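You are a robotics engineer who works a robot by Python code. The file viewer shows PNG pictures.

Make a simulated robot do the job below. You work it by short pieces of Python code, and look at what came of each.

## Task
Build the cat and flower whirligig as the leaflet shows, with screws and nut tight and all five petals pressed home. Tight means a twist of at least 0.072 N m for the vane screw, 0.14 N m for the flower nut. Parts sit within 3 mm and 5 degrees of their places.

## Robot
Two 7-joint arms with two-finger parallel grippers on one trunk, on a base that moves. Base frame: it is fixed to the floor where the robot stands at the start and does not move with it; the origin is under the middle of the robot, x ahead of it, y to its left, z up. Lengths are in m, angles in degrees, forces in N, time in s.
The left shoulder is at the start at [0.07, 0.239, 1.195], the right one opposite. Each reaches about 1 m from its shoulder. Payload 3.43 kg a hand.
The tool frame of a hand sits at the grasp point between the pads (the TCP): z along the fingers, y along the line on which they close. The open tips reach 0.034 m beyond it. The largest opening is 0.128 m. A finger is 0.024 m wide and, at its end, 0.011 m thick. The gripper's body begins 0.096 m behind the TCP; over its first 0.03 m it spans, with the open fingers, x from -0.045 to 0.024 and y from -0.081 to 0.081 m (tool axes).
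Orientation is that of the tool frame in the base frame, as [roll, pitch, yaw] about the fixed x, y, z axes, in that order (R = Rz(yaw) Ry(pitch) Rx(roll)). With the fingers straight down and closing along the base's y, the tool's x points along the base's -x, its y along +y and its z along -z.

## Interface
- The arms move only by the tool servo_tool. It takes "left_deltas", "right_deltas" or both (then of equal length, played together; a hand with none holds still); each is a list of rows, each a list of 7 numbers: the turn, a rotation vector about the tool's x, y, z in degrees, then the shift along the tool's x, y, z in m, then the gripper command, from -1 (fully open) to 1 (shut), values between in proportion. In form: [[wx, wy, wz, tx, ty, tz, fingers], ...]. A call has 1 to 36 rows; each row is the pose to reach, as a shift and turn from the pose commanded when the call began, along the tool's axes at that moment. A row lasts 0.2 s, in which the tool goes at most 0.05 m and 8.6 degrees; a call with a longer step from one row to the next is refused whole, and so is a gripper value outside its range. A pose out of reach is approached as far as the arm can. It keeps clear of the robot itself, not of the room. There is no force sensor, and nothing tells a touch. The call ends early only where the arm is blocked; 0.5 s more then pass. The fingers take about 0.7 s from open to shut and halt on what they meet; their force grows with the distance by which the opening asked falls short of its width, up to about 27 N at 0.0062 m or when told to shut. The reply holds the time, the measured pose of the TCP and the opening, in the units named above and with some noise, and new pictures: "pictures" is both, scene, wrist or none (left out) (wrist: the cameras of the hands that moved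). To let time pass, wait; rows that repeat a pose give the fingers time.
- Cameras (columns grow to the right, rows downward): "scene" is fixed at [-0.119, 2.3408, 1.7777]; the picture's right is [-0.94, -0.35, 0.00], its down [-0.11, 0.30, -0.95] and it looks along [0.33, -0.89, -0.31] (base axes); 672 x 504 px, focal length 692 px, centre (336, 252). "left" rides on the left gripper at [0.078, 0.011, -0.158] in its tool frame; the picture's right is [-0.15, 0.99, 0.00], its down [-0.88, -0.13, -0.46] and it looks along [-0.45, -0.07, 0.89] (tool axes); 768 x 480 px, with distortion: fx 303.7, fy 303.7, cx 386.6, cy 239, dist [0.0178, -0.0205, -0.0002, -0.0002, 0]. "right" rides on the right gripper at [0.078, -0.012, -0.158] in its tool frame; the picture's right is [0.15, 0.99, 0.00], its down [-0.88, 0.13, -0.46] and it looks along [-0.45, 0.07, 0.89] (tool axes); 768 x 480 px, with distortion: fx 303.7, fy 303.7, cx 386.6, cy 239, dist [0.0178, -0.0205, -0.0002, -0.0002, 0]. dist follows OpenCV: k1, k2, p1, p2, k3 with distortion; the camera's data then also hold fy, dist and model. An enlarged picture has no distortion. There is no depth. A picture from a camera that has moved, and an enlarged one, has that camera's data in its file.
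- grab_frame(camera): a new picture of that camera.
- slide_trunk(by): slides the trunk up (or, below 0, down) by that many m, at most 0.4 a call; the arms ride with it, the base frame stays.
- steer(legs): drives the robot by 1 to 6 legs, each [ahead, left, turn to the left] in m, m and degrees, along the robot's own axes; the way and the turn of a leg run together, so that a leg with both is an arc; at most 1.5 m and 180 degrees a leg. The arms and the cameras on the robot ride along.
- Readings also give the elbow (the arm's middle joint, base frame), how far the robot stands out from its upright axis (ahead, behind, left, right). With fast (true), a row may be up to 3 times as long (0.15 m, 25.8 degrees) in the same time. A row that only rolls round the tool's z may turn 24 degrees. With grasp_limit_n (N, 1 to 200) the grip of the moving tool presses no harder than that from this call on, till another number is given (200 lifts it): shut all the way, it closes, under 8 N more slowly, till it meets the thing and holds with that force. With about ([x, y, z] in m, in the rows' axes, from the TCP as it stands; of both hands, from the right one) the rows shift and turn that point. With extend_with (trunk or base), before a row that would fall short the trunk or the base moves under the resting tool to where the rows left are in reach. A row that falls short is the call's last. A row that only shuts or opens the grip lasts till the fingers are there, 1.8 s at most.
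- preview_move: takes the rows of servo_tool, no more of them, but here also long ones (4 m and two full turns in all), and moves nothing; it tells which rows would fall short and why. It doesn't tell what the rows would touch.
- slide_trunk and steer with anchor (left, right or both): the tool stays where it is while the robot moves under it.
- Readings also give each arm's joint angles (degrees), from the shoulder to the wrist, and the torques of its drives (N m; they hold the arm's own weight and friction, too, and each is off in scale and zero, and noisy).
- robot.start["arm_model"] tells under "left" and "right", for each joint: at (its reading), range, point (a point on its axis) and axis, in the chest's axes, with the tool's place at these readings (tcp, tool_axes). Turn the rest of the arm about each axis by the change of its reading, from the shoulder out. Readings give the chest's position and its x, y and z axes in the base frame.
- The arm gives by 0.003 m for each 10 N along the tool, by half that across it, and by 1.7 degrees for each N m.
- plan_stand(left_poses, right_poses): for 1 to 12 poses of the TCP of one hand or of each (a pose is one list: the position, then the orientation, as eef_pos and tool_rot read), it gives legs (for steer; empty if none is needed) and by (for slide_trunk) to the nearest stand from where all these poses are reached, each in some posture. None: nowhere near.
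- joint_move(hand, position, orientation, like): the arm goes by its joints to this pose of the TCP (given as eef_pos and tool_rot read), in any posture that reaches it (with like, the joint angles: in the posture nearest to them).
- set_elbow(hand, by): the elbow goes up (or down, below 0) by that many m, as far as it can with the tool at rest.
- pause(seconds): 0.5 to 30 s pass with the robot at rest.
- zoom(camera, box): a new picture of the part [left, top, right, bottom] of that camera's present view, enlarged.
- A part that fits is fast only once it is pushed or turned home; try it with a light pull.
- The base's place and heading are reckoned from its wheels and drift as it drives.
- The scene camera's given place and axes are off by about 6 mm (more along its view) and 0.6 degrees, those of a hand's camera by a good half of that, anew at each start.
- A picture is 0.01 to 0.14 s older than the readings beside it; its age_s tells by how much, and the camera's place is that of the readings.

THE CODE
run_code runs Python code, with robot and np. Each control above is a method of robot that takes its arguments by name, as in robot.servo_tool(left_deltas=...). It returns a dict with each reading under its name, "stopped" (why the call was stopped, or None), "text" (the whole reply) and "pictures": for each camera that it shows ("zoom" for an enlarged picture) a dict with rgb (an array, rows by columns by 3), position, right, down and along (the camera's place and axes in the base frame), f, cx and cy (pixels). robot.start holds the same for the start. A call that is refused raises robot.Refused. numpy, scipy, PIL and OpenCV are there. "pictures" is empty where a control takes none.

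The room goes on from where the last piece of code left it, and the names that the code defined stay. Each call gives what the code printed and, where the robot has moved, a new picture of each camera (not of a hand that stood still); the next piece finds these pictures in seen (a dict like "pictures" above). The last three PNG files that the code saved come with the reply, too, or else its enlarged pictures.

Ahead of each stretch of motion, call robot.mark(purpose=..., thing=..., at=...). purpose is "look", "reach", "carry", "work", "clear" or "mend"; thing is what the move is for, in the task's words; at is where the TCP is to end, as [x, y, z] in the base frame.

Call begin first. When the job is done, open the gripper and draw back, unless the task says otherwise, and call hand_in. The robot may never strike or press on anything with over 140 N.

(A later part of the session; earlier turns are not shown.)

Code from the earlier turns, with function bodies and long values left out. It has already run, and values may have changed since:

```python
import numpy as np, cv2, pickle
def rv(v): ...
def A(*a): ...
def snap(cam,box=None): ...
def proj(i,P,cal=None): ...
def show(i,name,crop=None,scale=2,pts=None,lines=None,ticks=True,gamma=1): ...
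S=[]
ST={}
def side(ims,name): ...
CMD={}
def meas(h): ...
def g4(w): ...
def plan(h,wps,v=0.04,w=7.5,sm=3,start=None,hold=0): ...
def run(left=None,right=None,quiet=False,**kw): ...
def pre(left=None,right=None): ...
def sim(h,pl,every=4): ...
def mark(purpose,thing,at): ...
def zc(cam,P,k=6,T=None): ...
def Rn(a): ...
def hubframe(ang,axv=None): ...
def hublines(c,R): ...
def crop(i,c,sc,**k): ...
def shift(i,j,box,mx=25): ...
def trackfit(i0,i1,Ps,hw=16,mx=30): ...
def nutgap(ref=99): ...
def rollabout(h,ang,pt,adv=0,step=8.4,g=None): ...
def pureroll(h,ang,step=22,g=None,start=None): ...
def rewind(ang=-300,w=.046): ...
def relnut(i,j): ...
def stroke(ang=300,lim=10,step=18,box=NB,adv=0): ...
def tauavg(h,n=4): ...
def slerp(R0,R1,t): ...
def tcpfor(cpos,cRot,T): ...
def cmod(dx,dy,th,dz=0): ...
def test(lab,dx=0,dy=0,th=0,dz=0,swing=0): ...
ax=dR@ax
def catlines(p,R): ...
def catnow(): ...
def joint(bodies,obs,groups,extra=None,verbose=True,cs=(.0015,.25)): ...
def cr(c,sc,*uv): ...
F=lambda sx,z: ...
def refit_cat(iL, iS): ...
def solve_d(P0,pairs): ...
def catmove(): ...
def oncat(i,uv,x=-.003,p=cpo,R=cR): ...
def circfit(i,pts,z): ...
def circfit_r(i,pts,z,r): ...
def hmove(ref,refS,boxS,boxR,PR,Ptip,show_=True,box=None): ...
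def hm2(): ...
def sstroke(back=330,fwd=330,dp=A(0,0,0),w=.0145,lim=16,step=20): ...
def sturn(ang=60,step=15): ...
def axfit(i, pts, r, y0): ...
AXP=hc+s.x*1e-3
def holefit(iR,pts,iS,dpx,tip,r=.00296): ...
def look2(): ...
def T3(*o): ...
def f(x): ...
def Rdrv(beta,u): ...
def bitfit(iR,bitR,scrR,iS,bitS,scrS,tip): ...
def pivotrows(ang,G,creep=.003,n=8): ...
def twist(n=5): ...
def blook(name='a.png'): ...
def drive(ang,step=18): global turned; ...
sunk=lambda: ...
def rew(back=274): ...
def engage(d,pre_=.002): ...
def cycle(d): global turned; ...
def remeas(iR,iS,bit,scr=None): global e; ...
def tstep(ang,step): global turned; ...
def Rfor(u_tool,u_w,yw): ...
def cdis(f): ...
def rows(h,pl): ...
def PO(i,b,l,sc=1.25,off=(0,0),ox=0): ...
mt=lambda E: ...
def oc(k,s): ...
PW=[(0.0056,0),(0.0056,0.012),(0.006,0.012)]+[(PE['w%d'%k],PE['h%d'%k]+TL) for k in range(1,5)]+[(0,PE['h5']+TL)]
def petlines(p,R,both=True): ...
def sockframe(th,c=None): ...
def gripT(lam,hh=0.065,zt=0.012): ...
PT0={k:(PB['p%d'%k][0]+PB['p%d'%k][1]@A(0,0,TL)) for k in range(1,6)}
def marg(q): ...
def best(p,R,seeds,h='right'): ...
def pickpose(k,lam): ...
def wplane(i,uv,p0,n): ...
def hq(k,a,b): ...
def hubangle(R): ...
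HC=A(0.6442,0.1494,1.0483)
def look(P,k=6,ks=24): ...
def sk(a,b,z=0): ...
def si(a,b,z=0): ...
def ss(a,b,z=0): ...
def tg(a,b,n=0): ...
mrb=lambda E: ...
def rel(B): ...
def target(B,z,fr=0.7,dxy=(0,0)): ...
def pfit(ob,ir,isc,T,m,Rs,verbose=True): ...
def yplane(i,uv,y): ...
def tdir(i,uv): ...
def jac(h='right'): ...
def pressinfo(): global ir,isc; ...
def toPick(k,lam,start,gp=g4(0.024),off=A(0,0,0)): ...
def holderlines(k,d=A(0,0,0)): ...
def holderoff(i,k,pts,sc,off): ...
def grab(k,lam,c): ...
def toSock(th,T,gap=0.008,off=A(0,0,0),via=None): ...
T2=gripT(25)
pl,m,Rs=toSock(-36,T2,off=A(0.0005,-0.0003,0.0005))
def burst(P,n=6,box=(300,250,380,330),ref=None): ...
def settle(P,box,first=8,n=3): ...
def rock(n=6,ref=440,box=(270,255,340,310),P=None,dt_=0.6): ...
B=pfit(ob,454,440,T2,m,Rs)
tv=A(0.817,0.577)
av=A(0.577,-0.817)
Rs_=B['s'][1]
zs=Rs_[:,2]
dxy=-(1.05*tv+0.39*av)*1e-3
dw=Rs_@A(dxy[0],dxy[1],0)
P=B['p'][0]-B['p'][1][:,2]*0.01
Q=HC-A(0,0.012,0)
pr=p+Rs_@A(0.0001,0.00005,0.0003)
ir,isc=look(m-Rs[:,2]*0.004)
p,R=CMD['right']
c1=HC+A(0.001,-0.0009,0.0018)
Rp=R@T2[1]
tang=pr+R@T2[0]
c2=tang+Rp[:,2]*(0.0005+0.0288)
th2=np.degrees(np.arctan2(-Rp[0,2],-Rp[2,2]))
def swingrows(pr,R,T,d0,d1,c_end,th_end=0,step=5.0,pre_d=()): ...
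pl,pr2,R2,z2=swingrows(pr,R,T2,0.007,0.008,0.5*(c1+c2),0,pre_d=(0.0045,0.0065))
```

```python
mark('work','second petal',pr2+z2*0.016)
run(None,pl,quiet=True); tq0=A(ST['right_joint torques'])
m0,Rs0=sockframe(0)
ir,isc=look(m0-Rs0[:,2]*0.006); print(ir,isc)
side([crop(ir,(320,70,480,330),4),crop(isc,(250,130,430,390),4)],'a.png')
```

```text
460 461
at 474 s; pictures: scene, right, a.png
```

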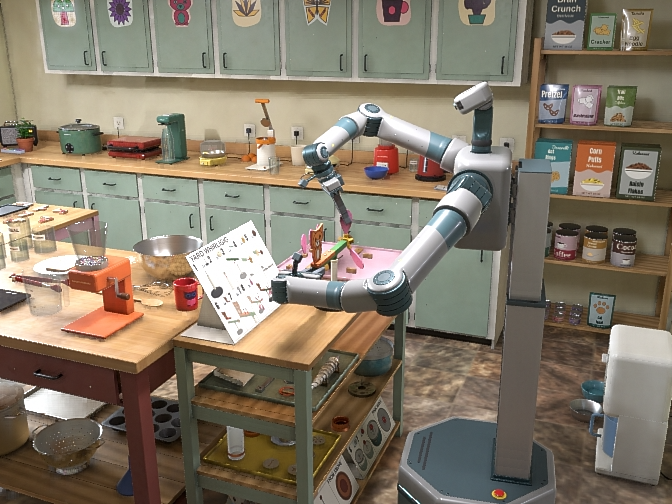

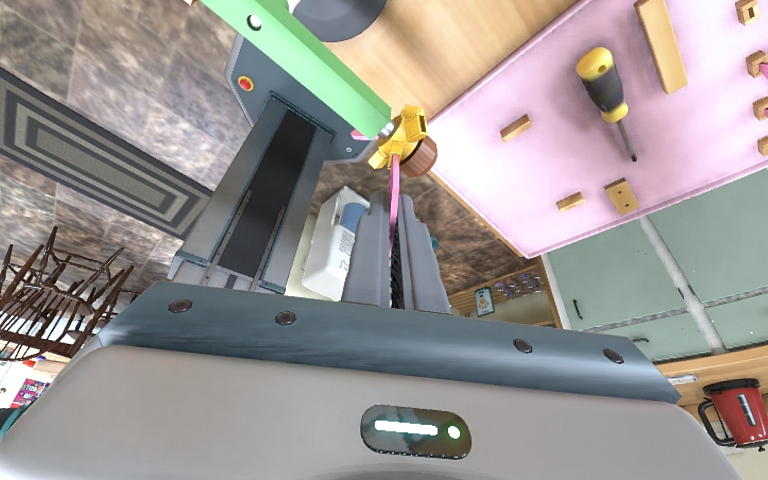

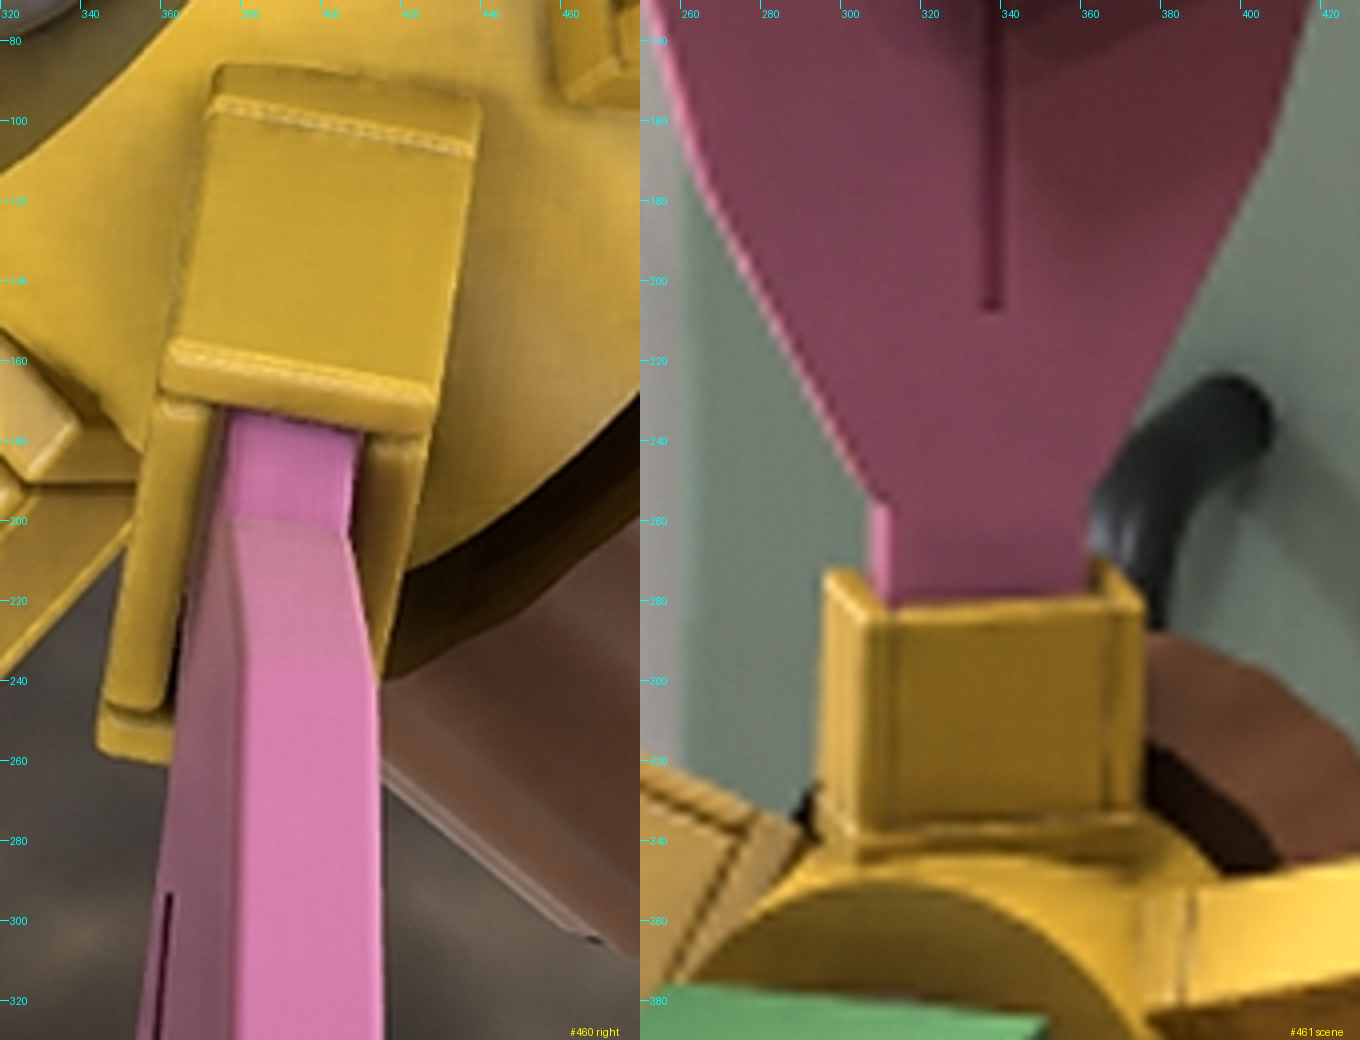

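```python
J=jac(); col=J.T@np.r_[z2,np.cross(R2@T2[0],z2)]; iref=isc
def pinfo(d0,pbox=(315,175,360,220),sbox=(296,285,378,345)):
    global ir,isc
    ir,isc=look(m0-Rs0[:,2]*0.006)
    a=shift(iref,isc,sbox,mx=20); b=shift(iref,isc,pbox,mx=40); print(ir,isc,'hub',a,'petal',b,'depth',round(d0+(b[0][1]-a[0][1])/4.27,2))
    dt=(A(ST['right_joint torques'])-tq0).ravel(); print('F',round(col@dt/(col@col),1))
run(None,[(pr2+z2*d,R2,1.0) for d in(0.0095,0.0115,0.0135,0.015,0.0165,0.0175)],quiet=True)
pinfo(6.7)
side([crop(ir,(320,70,480,330),4),crop(isc,(250,130,430,390),4),crop(406,(330,70,470,330),4)],'a.png')
```

```text
462 463 hub (array([-0.5367,  3.9504]), 0.95) petal (array([ 0.2479, 21.5273]), 0.96) depth 10.82
F 10.3
at 476 s; pictures: scene, right, a.png
```

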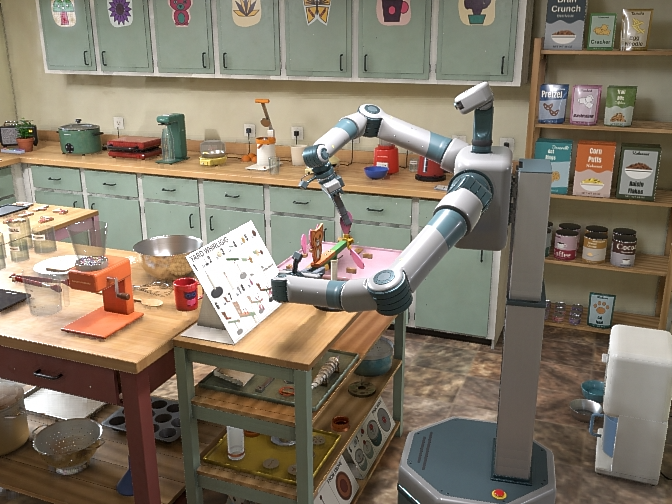

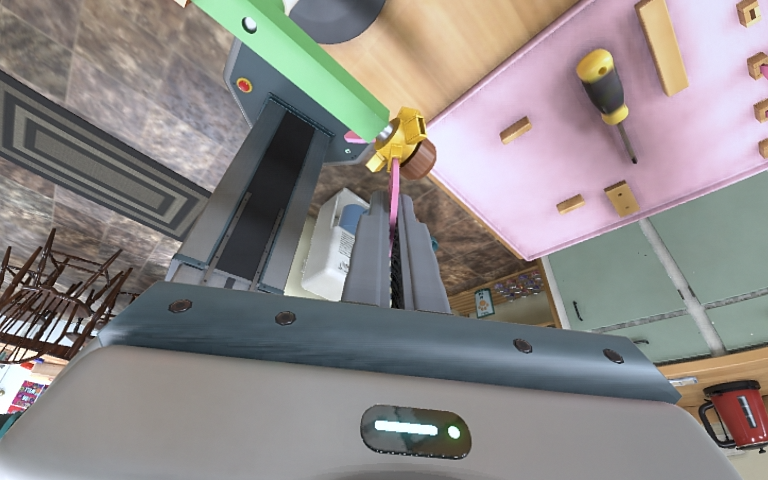

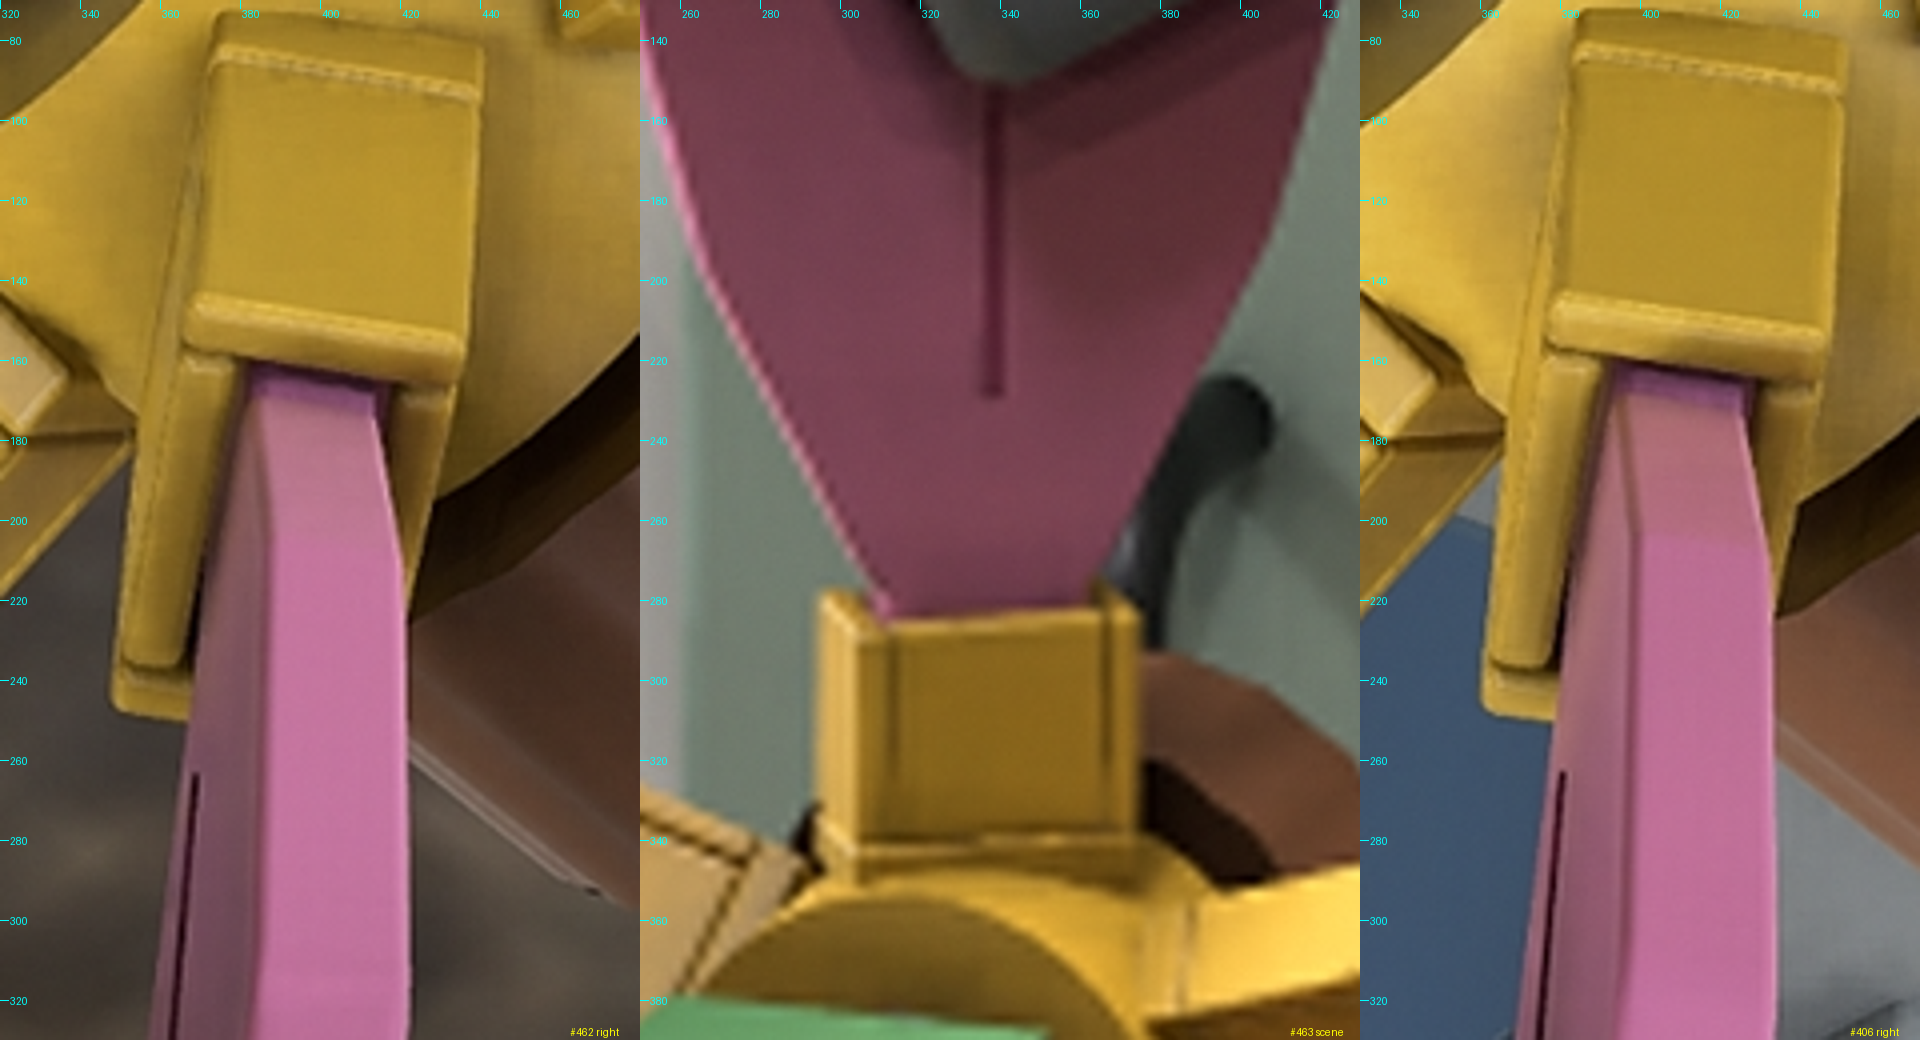

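```python
run(None,[(pr2+z2*d,R2,1.0) for d in(0.016,0.0135,0.0115,0.0098)],quiet=True)
pinfo(6.7)
side([crop(ir,(320,70,480,330),3),crop(isc,(250,130,430,390),3)],'a.png')
```

```text
464 465 hub (array([ 0.2286, -4.2944]), 0.95) petal (array([ 0.8077, 13.4622]), 0.96) depth 10.86
F -3.0
at 477 s; pictures: scene, a.png
```

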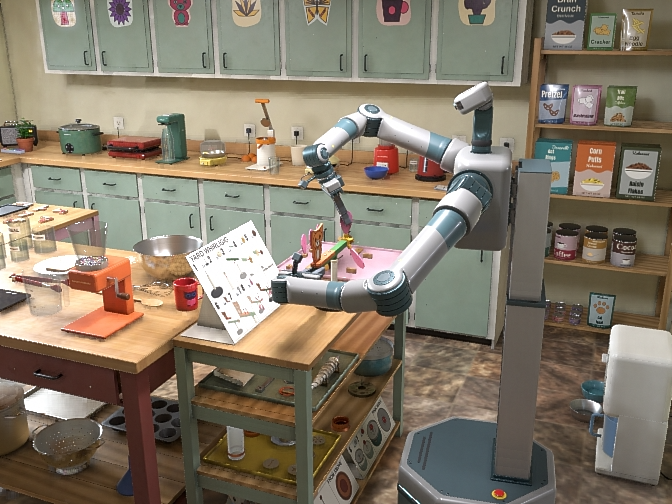

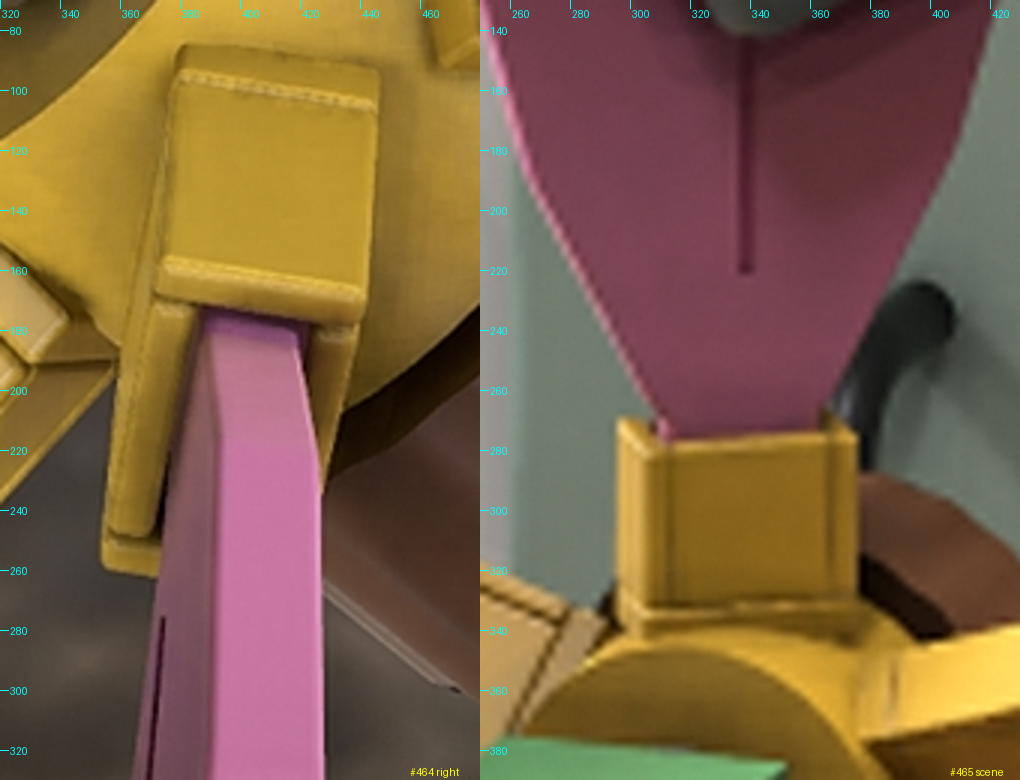

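```python
def sweepclear(pl,T=None):
    out=[]
    for p,R,g in pl:
        w=(1-g)/2*0.128/2
        pts=[p+R@A(a*0.012,b*(w+c),z) for a in(-1,1) for b in(-1,1) for c in(0,0.011) for z in(0.0336,0.0)] if T is None else [p+R@(T[0]+T[1]@A(a*w_,0,-h)) for a in(-1,1) for w_,h in PW]
        d=[]
        for P in pts:
            v=P-HC; r_=np.hypot(v[0],v[2])-0.114; y_=abs(v[1])-0.016; d.append(np.hypot(max(r_,0),max(y_,0)) if max(r_,y_)>0 else max(r_,y_))
        out.append(int(round(min(d)*1000)))
    print(out)
def letgo(pr,R,z,dn):
    pn0=pr+z*dn; go=g4(0.026)
    pl=[(pn0,R,1.0),(pn0,R,1.0),(pn0,R,go)]
    return pl+plan('right',[dict(p=pn0-R[:,2]*0.035-z*0.033,R=R,g=go,v=0.03)],start=(pn0,R,go))
plA=letgo(pr2,R2,z2,0.0118)
plB,pk,Rk=toPick(3,25,plA[-1],off=A(-0.0006,0,0))
sweepclear(plA+plB); sim('right',plA+plB,4); pre(None,plA+plB)
```

```text
[-16, -16, -15, -15, -16, -10, -2, 8, 12, 9, 4, 2, 33, 62, 91, 119, 146, 173, 202, 233, 258, 276, 286, 293, 300, 304, 305]
0 [0.649 0.152 1.144] [ 111.    9. -110.   89.  -51.   93.   42.] 0.000 0.0 [ 0.64 -0.11  1.44]
4 [0.652 0.154 1.158] [ 112.    9. -110.   88.  -50.   94.   42.] 0.000 0.0 [ 0.64 -0.1   1.44]
8 [0.661 0.161 1.209] [ 115.    7. -108.   83.  -47.  100.   40.] 0.000 0.0 [ 0.63 -0.1   1.47]
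12 [0.726 0.088 1.18 ] [ 112.   12. -110.   81.  -58.  103.   19.] 0.000 0.0 [ 0.64 -0.13  1.44]
16 [ 0.827 -0.016  1.119] [ 107.   18. -115.   74.  -75.  101.  -15.] 0.000 0.0 [ 0.65 -0.18  1.4 ]
20 [ 0.917 -0.098  1.028] [  98.   19. -119.   60.  -86.   90.  -43.] 0.000 0.0 [ 0.66 -0.19  1.34]
24 [ 0.927 -0.131  0.966] [  93.   21. -121.   56.  -89.   84.  -47.] 0.000 0.0 [ 0.66 -0.2   1.3 ]
26 [ 0.927 -0.136  0.956] [  92.   21. -121.   56.  -90.   83.  -47.] 0.000 0.0 [ 0.66 -0.2   1.29]
27 rows: every row is in reach
at 477 s; pictures: scene
```

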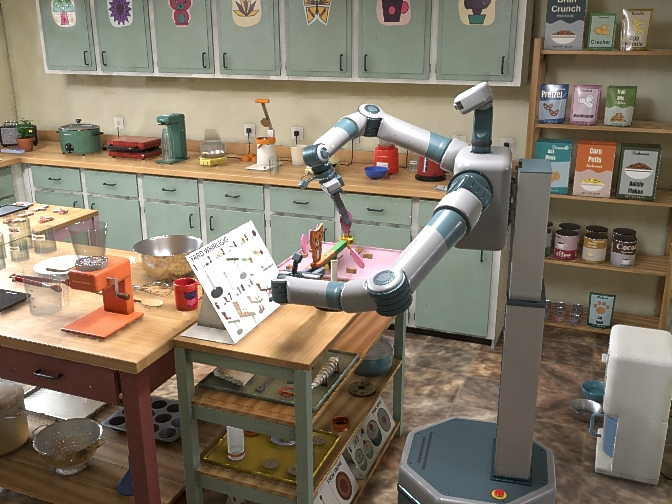

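```python
def toPick(k,lam,start,gp=g4(0.024),off=A(0,0,0)):
    pk,Rk=pickpose(k,lam); pk=pk+off; p1,R1,g1=start
    pa=pk-Rk[:,2]*0.085
    pl=plan('right',[dict(p=p1+A(0.035,-0.055,0.002),R=slerp(R1,Rk,0.2),g=gp),dict(p=0.4*p1+0.6*pa+A(0,-0.01,0.03),R=slerp(R1,Rk,0.65),g=gp),dict(p=pa,R=Rk,g=gp),dict(p=pk-Rk[:,2]*0.05,R=Rk,g=gp,v=0.02),dict(p=pk-Rk[:,2]*0.012,R=Rk,g=gp,v=0.015)],start=start)
    return pl,pk,Rk
plB,pk,Rk=toPick(3,25,plA[-1],off=A(-0.0006,0,0))
sweepclear(plA+plB); pre(None,plA+plB)
mark('clear','second petal',plA[-1][0]); run(None,plA,quiet=True)
mark('reach','third petal',pk); run(None,plB,quiet=True)
print(meas('right')[0],ST['right_joint angles'],ST['t'])
k=3
i3=zc('right',PT0[k]+A(0,0,0.018),6); i1=zc('scene',HC-A(0,0,0.03),6); print(i3,i1)
side([crop(i3,(250,40,520,380),2.6),show(i1,None,scale=1.5)],'a.png')
```

```text
[-16, -16, -15, -15, -16, -10, -2, 8, 12, 12, 12, 12, 34, 57, 80, 103, 130, 157, 182, 212, 242, 263, 279, 287, 294, 300, 304, 305]
28 rows: every row is in reach
[ 0.9283 -0.1353  0.9555] [92.9, 21.3, -120.9, 57.2, -89.5, 83.2, -46.0] 483.4
466 467
at 484 s; pictures: scene, right, a.png
```

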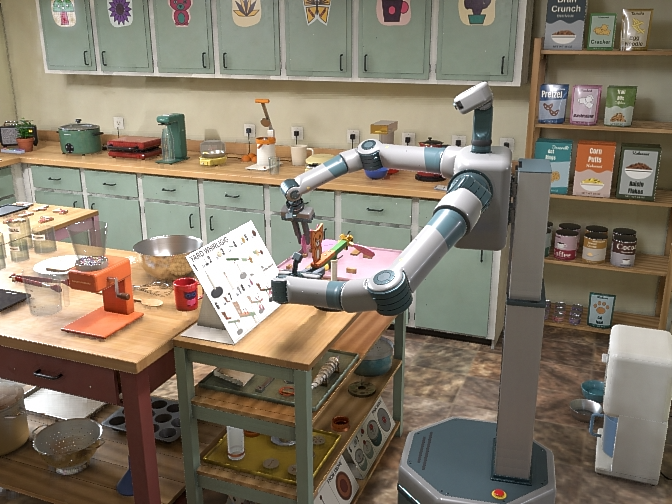

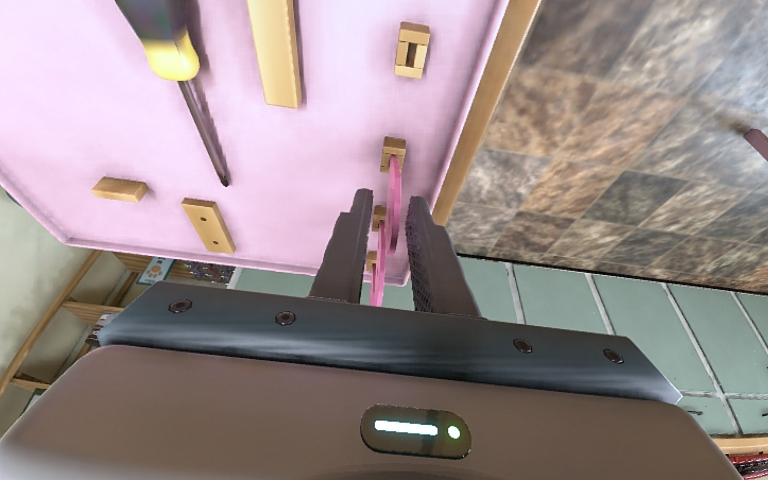

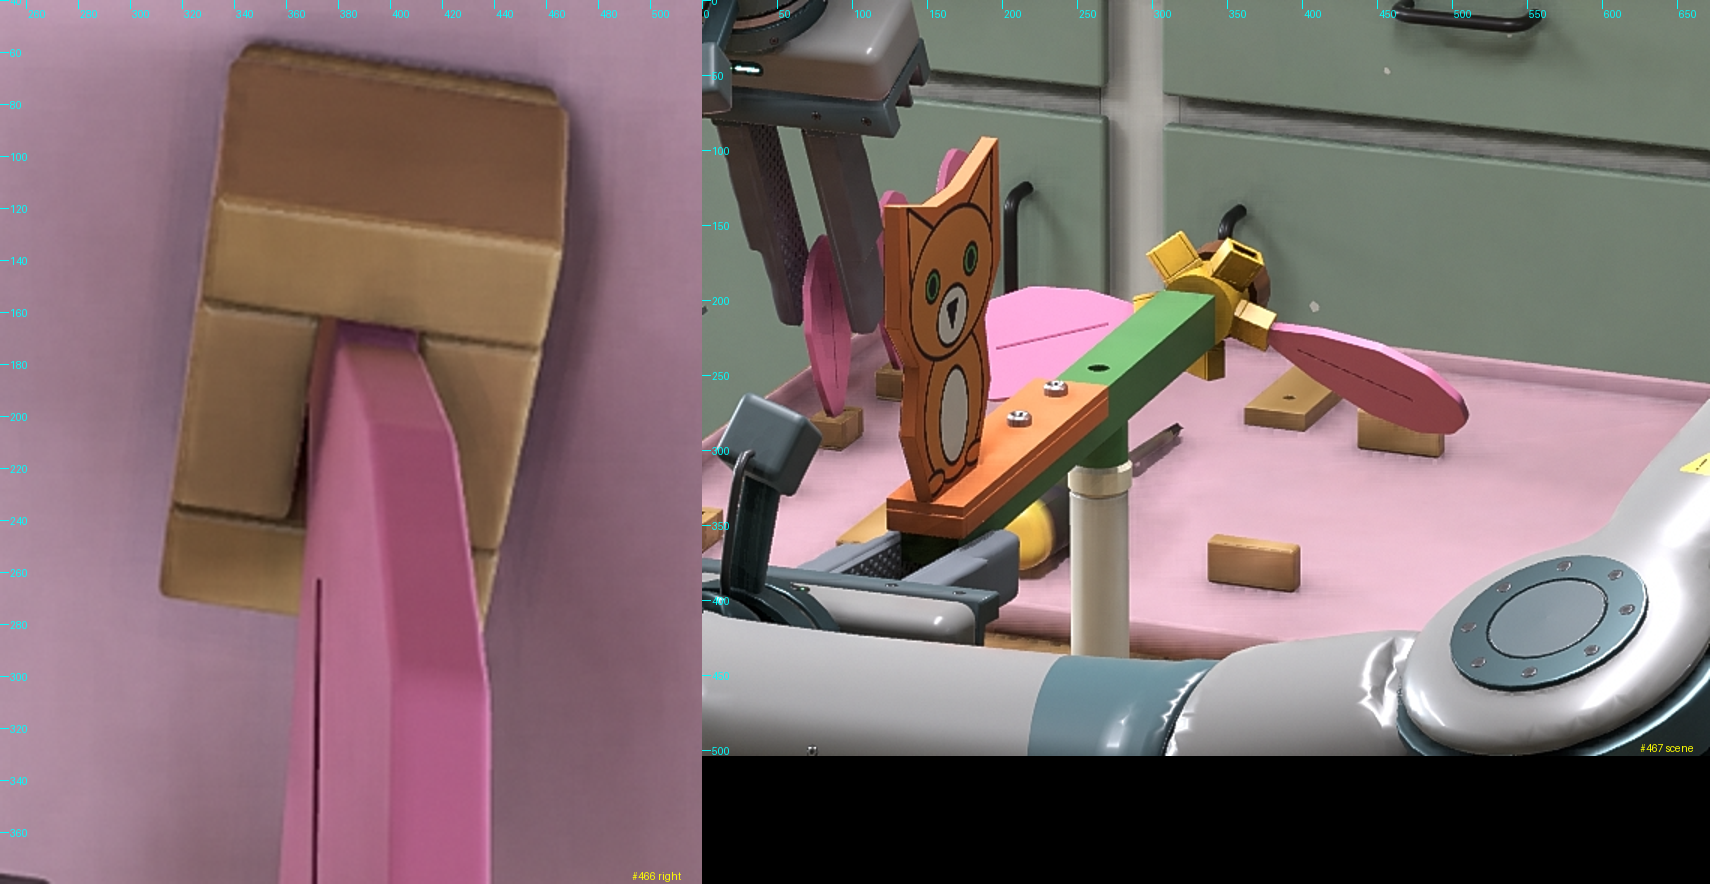

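```python
c=holderoff(466,3,[(219,194),(564,246),(157,596)],2.6,(250,40))
grab(3,25,c)
i3=zc('right',PT0[k]+A(0,0,0.018),6); i1=zc('scene',HC+A(0,0,0.005),24); print(i3,i1)
side([crop(i3,(250,40,520,380),2.2),crop(i1,(130,60,560,450),2,lines=hublines(AXP,hubframe(-36)))],'a.png')
T3_=gripT(25); pl,m,Rs=toSock(-36,T3_,gap=0.007,off=c2-HC+A(0,0,-0.0005))
sim('right',pl,4); pre(None,pl); sweepclear(pl,T3_)
for p,R,g in pl[8::2]: print(np.round(p+R@T3_[0]-HC,3),end=' ')
```

```text
holder [[12.12, -9.9, -9.14], [12.22, 6.64, -9.14], [-12.37, -10.0, -9.14]] centre [-0.1  -1.65  0.  ]
[ 0.9276 -0.1399  0.9448] 0.0032 485.5
468 469
0 [ 0.925 -0.141  0.947] [  92.   21. -121.   56.  -90.   82.  -47.] 0.000 0.0 [ 0.66 -0.2   1.29]
4 [ 0.925 -0.14   0.977] [  94.   22. -121.   58.  -89.   85.  -46.] 0.000 0.0 [ 0.66 -0.21  1.31]
8 [ 0.855 -0.091  1.069] [ 106.   27. -118.   82.  -86.   89.  -21.] 0.000 0.0 [ 0.64 -0.25  1.38]
12 [ 0.751 -0.015  1.156] [ 116.   28. -113.  103.  -79.   92.   13.] 0.000 0.0 [ 0.61 -0.25  1.45]
16 [0.634 0.081 1.169] [ 122.   18. -109.  120.  -75.   86.   57.] 0.000 0.0 [ 0.61 -0.18  1.5 ]
20 [0.578 0.146 1.155] [ 123.    6. -108.  122.  -75.   81.   82.] 0.000 0.0 [ 0.6  -0.09  1.52]
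23 [0.582 0.152 1.144] [ 122.    5. -109.  121.  -76.   81.   83.] 0.000 0.0 [ 0.6  -0.08  1.51]
24 rows: every row is in reach
[318, 318, 317, 315, 312, 301, 281, 254, 230, 205, 183, 161, 137, 110, 85, 63, 39, 16, 2, -12, -14, -14, -13, -13]
[ 0.218 -0.242 -0.055] [ 0.173 -0.205 -0.003] [ 0.126 -0.164  0.034] [ 0.074 -0.115  0.045] [ 0.023 -0.069  0.053] [-0.019 -0.027  0.055] [-0.026 -0.006  0.043] [-0.022 -0.     0.033]
at 486 s; pictures: scene, right, a.png
```

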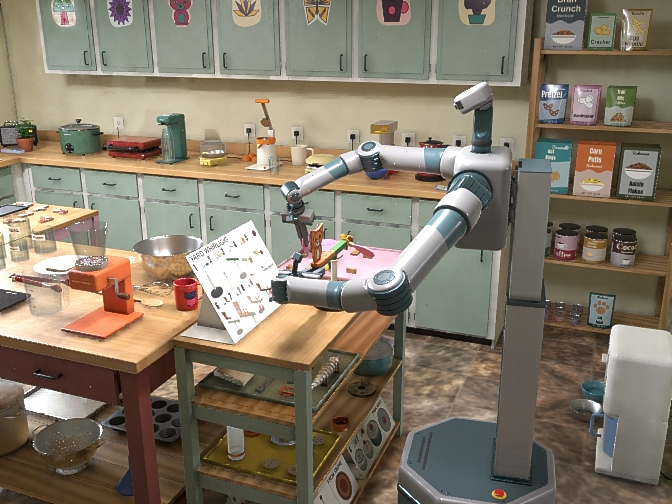

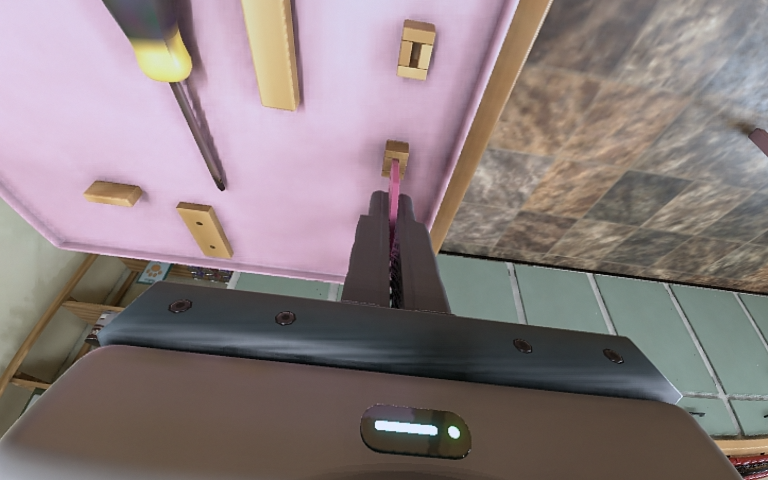

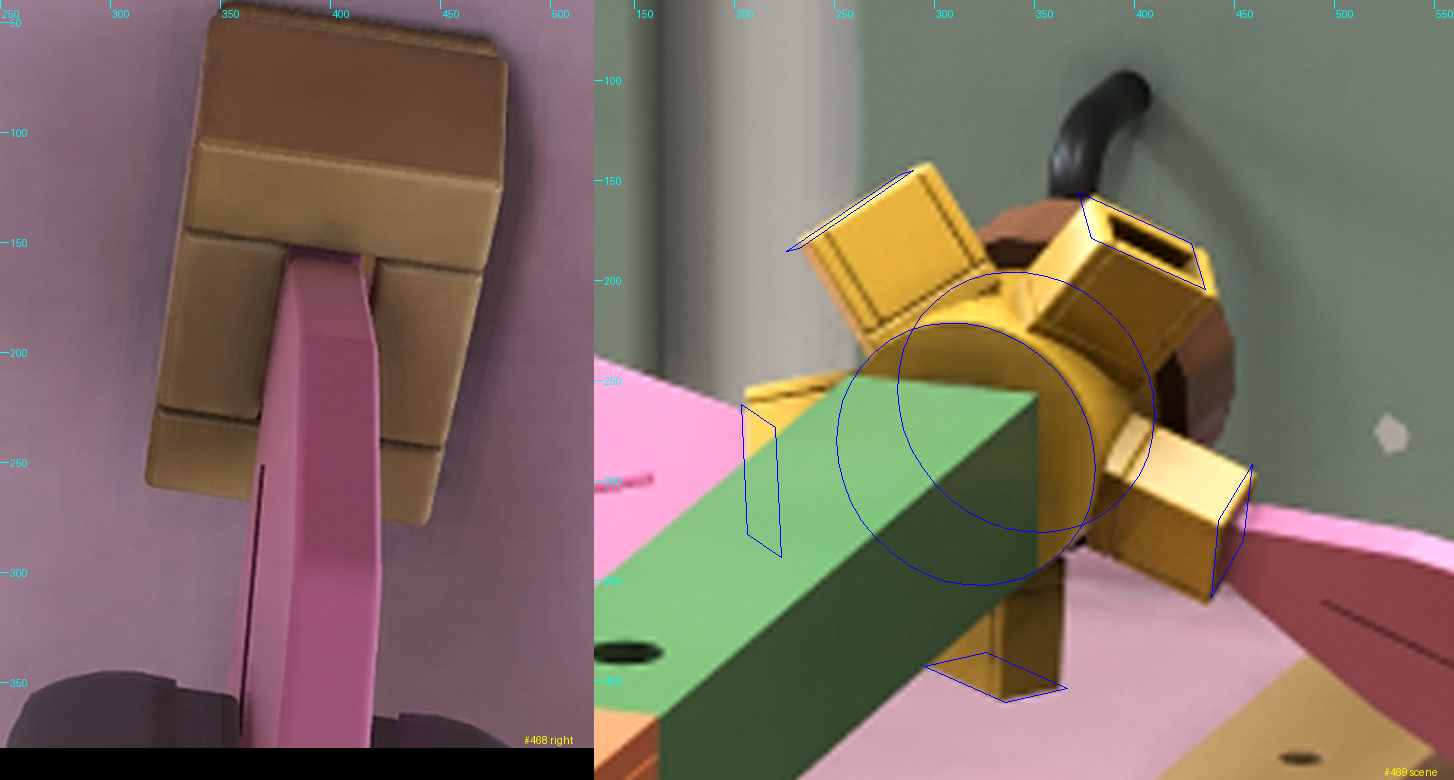

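```python
p0,R0=CMD['right']
pl=[(p+R0[:,1]*0.0004*(n<6),R,g) for n,(p,R,g) in enumerate(pl)]
mark('carry','third petal',pl[-1][0]+Rs[:,2]*0.014)
run(None,pl,quiet=True); print(meas('right')[0],ST['right_finger_gap'],ST['right_joint angles'])
m2,Rs2=sockframe(-36); PZ=m2+A(0.0005,-0.0003,0.0005)-Rs2[:,2]*0.004   # same zoom box as for the second petal
ir,isc=look(PZ); print(ir,isc,shift(440,isc,(270,262,335,310),mx=15))
o=rock(5,ref=440,box=(270,262,335,310),P=PZ,dt_=0.5)
side([crop(ir,(310,70,470,310),4.5),crop(isc,(255,130,435,340),5)],'b.png')
```

```text
[0.5825 0.1521 1.1433] 0.0032 [122.8, 4.9, -108.6, 122.2, -76.0, 80.6, 84.1]
470 471 (array([4.1881, 2.2566]), 0.98)
[(491.7, 472.0, 0.88, -1.35), (492.5, 473.0, 1.08, -1.18), (493.2, 474.0, 4.41, 2.45), (493.9, 475.0, 5.99, 4.55), (494.6, 476.0, 3.67, 1.69)]
at 495 s; pictures: scene, right, b.png
```

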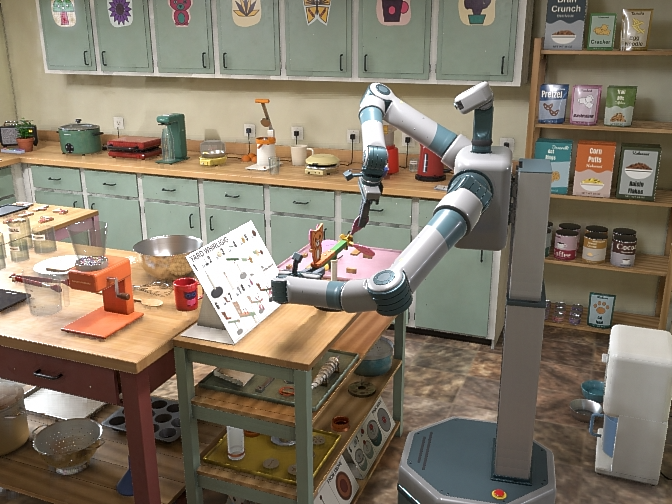

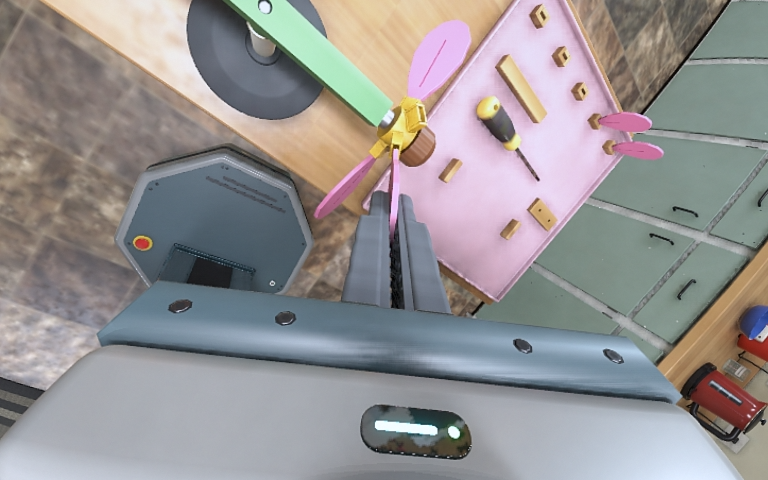

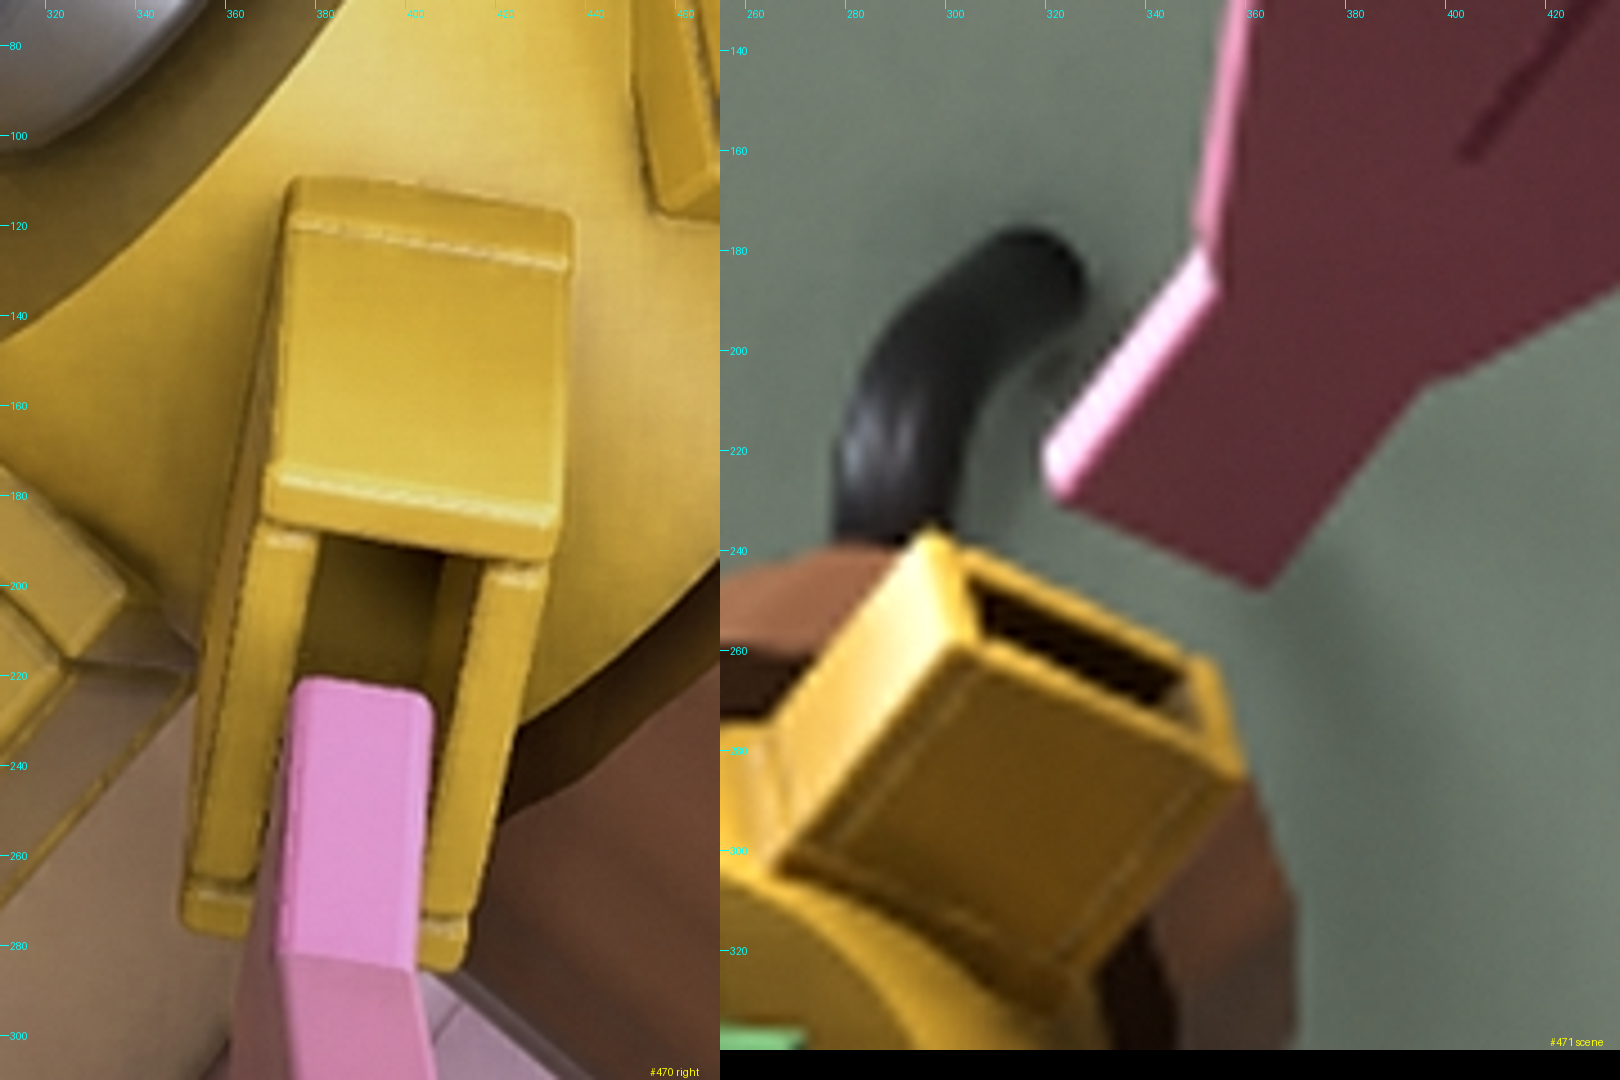

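```python
from scipy.optimize import least_squares
def zraw(cam,ref):
    "zoom with the same box as stored picture ref; returns gray image and age"
    return None
def sample(refs,boxes,P,n=9,dts=(0.5,0.6,0.5,0.7,0.5)):
    T=[];I=[]
    for k in range(n):
        r=robot.pause(seconds=dts[k%len(dts)]); T.append(r['t']); I.append([zc(S[i]['cam'],P,24 if S[i]['cam']=='scene' else 6) for i in refs])
    return np.array(T),I
Ts,I=sample((470,471),None,PZ,8)
print(Ts); print(S[I[0][0]].keys())
shR=np.array([shift(470,i[0],(364,165,440,205),mx=20)[0]-shift(470,i[0],(365,235,410,300),mx=20)[0] for i in I]); shS=np.array([shift(471,i[1],(290,245,350,285),mx=15)[0] for i in I])
print(np.round(np.c_[Ts,shR,shS],2))
cdis(snap)
```

```text
[495.4 496.4 497.2 497.9 498.8 499.6 500.6 501.5]
dict_keys(['cam', 'rgb', 'pos', 'R', 'f', 'cx', 'cy', 'dist', 'st', 'raw', 'T'])
[[495.4    1.52  -1.95  -0.27  -0.3 ]
 [496.4    1.16  -1.59  -0.04  -0.07]
 [497.2    4.2   -5.54  -4.27  -3.66]
 [497.9    2.05  -2.37  -5.16  -4.52]
 [498.8    0.03  -0.55  -4.62  -3.95]
 [499.6   -2.25   1.28  -3.35  -2.92]
 [500.6   -1.76   0.97  -3.61  -3.14]
 [501.5   -4.1    3.1   -2.31  -2.06]]
box to L1 robot grab_frame + NULL|self cam ('camera',) call_kw =>r rec + NULL cam, r 'pictures' binary_subscr cam binary_subscr call2 return_value robot zoom + NULL|self cam, box build_list to L3 =>b int + NULL round + NULL b call1 call1 list_append to L2 =>b ('camera', 'box') call_kw =>r rec + NULL cam, r 'pictures' binary_subscr 'zoom' binary_subscr call2 return_value =>b
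at 502 s; pictures: scene, 1295_zoom.png, 1298_zoom.png, 1300_zoom.png
```

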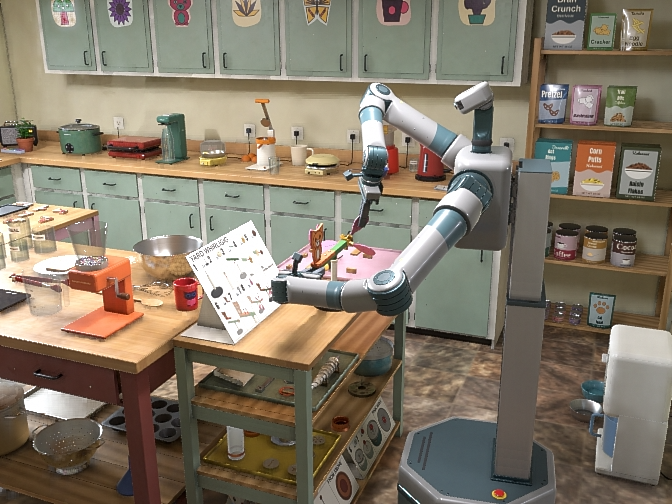

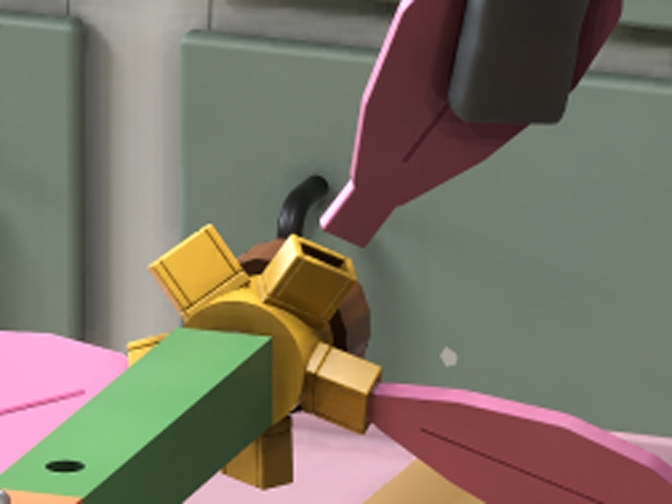

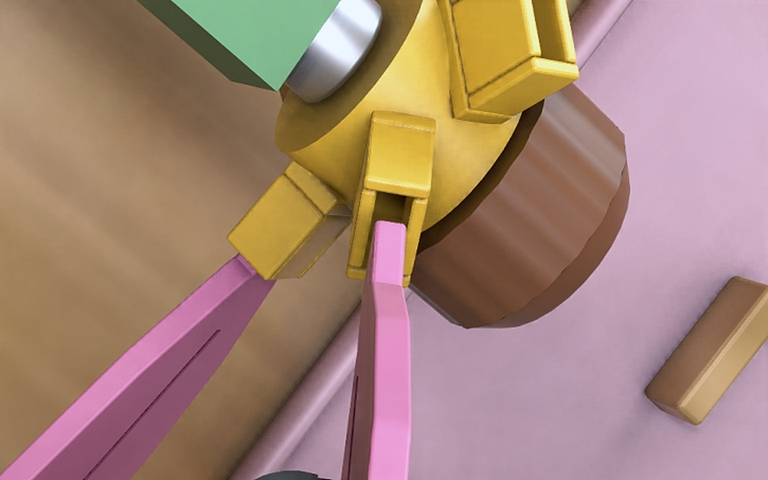

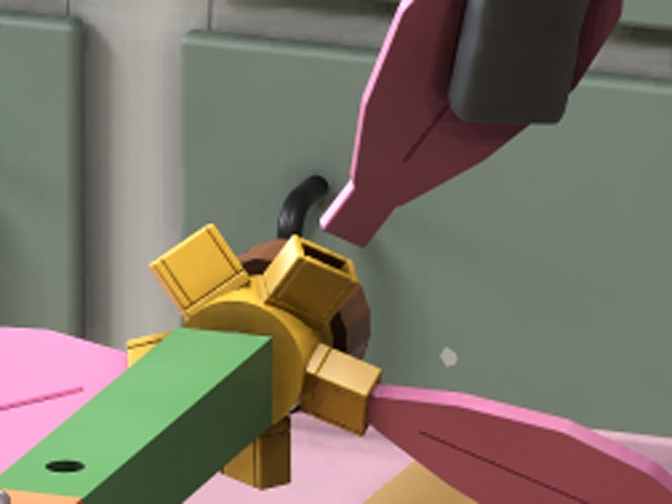

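```python
def sinefit(T,Ys,lo=0.5,hi=1.5,verbose=True):
    best=[]
    for per in np.arange(lo,hi,0.002):
        w=2*np.pi/per; M=np.c_[np.ones_like(T),np.cos(w*(T-T[-1])),np.sin(w*(T-T[-1]))]
        C=np.linalg.lstsq(M,Ys,rcond=None)[0]; e=np.sum((M@C-Ys)**2/np.var(Ys,axis=0)); best.append((e,per,C))
    loc=[b for n,b in enumerate(best[1:-1],1) if b[0]<best[n-1][0] and b[0]<best[n+1][0]]; loc.sort(key=lambda b:b[0])
    if verbose:
        for e,per,C in loc[:3]: print('period %.3f err %.2f'%(per,e),'centre',np.round(C[0],2),'amp',np.round(np.hypot(C[1],C[2]),2),'peak at',np.round(np.arctan2(C[2],C[1])/(2*np.pi)*per,3))
    return loc[0]
e,per,C=sinefit(Ts,np.c_[shR,shS])
print([ (S[i[0]]['raw'].get('age_s') if isinstance(S[i[0]]['raw'],dict) else type(S[i[0]]['raw'])) for i in I])
```

```text
period 0.958 err 2.82 centre [ 0.56 -1.28 -2.78 -2.43] amp [3.98 3.88 2.87 2.45] peak at [ 0.418 -0.059 -0.216 -0.217]
period 0.546 err 18.81 centre [ 0.09 -0.8  -2.77 -2.42] amp [0.23 0.48 2.65 2.26] peak at [ 0.092 -0.18  -0.133 -0.132]
period 0.778 err 19.51 centre [-0.6  -0.15 -2.81 -2.46] amp [3.04 2.79 1.48 1.24] peak at [ 0.262 -0.12   0.121  0.122]
[<class 'tuple'>, <class 'tuple'>, <class 'tuple'>, <class 'tuple'>, <class 'tuple'>, <class 'tuple'>, <class 'tuple'>, <class 'tuple'>]
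at 502 s; pictures: none, as the robot has not moved
```

```python
def shifted(ob,d): return [(i,(uv[0]+d[0],uv[1]+d[1]),b,m_) for i,uv,b,m_ in ob]
ob=shifted(PO(470,'s',[(268,463,sk(1,-1)),(565,511,sk(1,1)),(176,928,sk(-1,-1)),(463,976,sk(-1,1)),(322,535,si(1,-1)),(488,561,si(1,1)),(423,912,si(-1,1)),(260,520,ss(1,-1)),(553,567,ss(1,1)),(184,877,ss(-1,-1)),(471,920,ss(-1,1))],4.5,(310,70)),C[0,:2])
ob+=PO(470,'p',[(296,674,tg(1,-1)),(435,693,tg(1,1)),(279,951,tg(1,-1,1)),(416,970,tg(1,1,1))],4.5,(310,70))
ob+=PO(471,'p',[(1059,502,tg(1,-1)),(1267,596,tg(-1,-1)),(1040,452,tg(1,1)),(1219,291,tg(1,-1,1)),(1424,386,tg(-1,-1,1)),(1199,244,tg(1,1,1)),(1466,159,mrb)],5,(255,130),720)
ob+=shifted(PO(471,'s',[(926,528,sk(1,1)),(955,644,sk(1,-1)),(1248,779,sk(-1,-1)),(1213,664,sk(-1,1)),(966,578,si(1,1)),(980,636,si(1,-1)),(1205,738,si(-1,-1)),(988,664,ss(1,-1)),(1215,764,ss(-1,-1))],5,(255,130),720),C[0,2:])
B=pfit(ob,470,471,T3_,m,Rs)
d,a=rel(B); print('tangential',d[:2]@tv*1e3,'axial',d[:2]@av*1e3)
```

```text
p [0.6241 0.1495 1.0798] d mm [ 0.82  0.59 -0.01] deg [-0.13  0.55  0.21]
s [0.6284 0.1483 1.0735] d mm [ 0.93 -0.63 -0.66] deg [ 0.44  0.19 -0.47]
  cam R [ 1.11  0.1  -0.33 -0.    0.14 -0.09]
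  cam S [-0.13 -0.13 -0.05  0.07 -0.11 -0.04]
  extra {'W': 0.01591, 'Tk': 0.00844, 'w': 0.01211, 't': 0.00484, 'd': 0.01215, 'tw': 0.01128, 'tt': 0.00376, 'tl': 0.01243, 'mr': 0.02357}
  res px [-0.2 -0.1  0.2  0.3  0.8  0.1  0.  -0.4 -0.5 -0.8  0.4 -0.3 -2.  -0.1 -0.8  0.2  0.   0.7  1.2 -0.4  0.8  0.4  0.4 -0.5 -0.3 -0.2 -0.4  0.3  0.4
  0.6 -0.3 -0.1  0.2 -0.4  0.4 -0.3 -0.7  0.8  0.4  0.4  0.1 -0.  -0.5 -0.3 -0.9  0.6 -0.3  0.2  0.4  0.2  0.8  0.4 -0.5 -1.3  0.4  0.2  0.5  0.3
  0.2 -0.5 -0.1 -0.1]
  rel sd [0.08 0.12 0.12 0.6  0.55 0.62]
tang in socket frame mm [ 0.91 -0.86 -7.59] deg [ 0.16 -0.33 -0.88]
tang in socket frame mm [ 0.91 -0.86 -7.59] deg [ 0.16 -0.33 -0.88]
tangential 0.24992442420580796 axial 1.2307688726096249
at 502 s; pictures: none, as the robot has not moved
```

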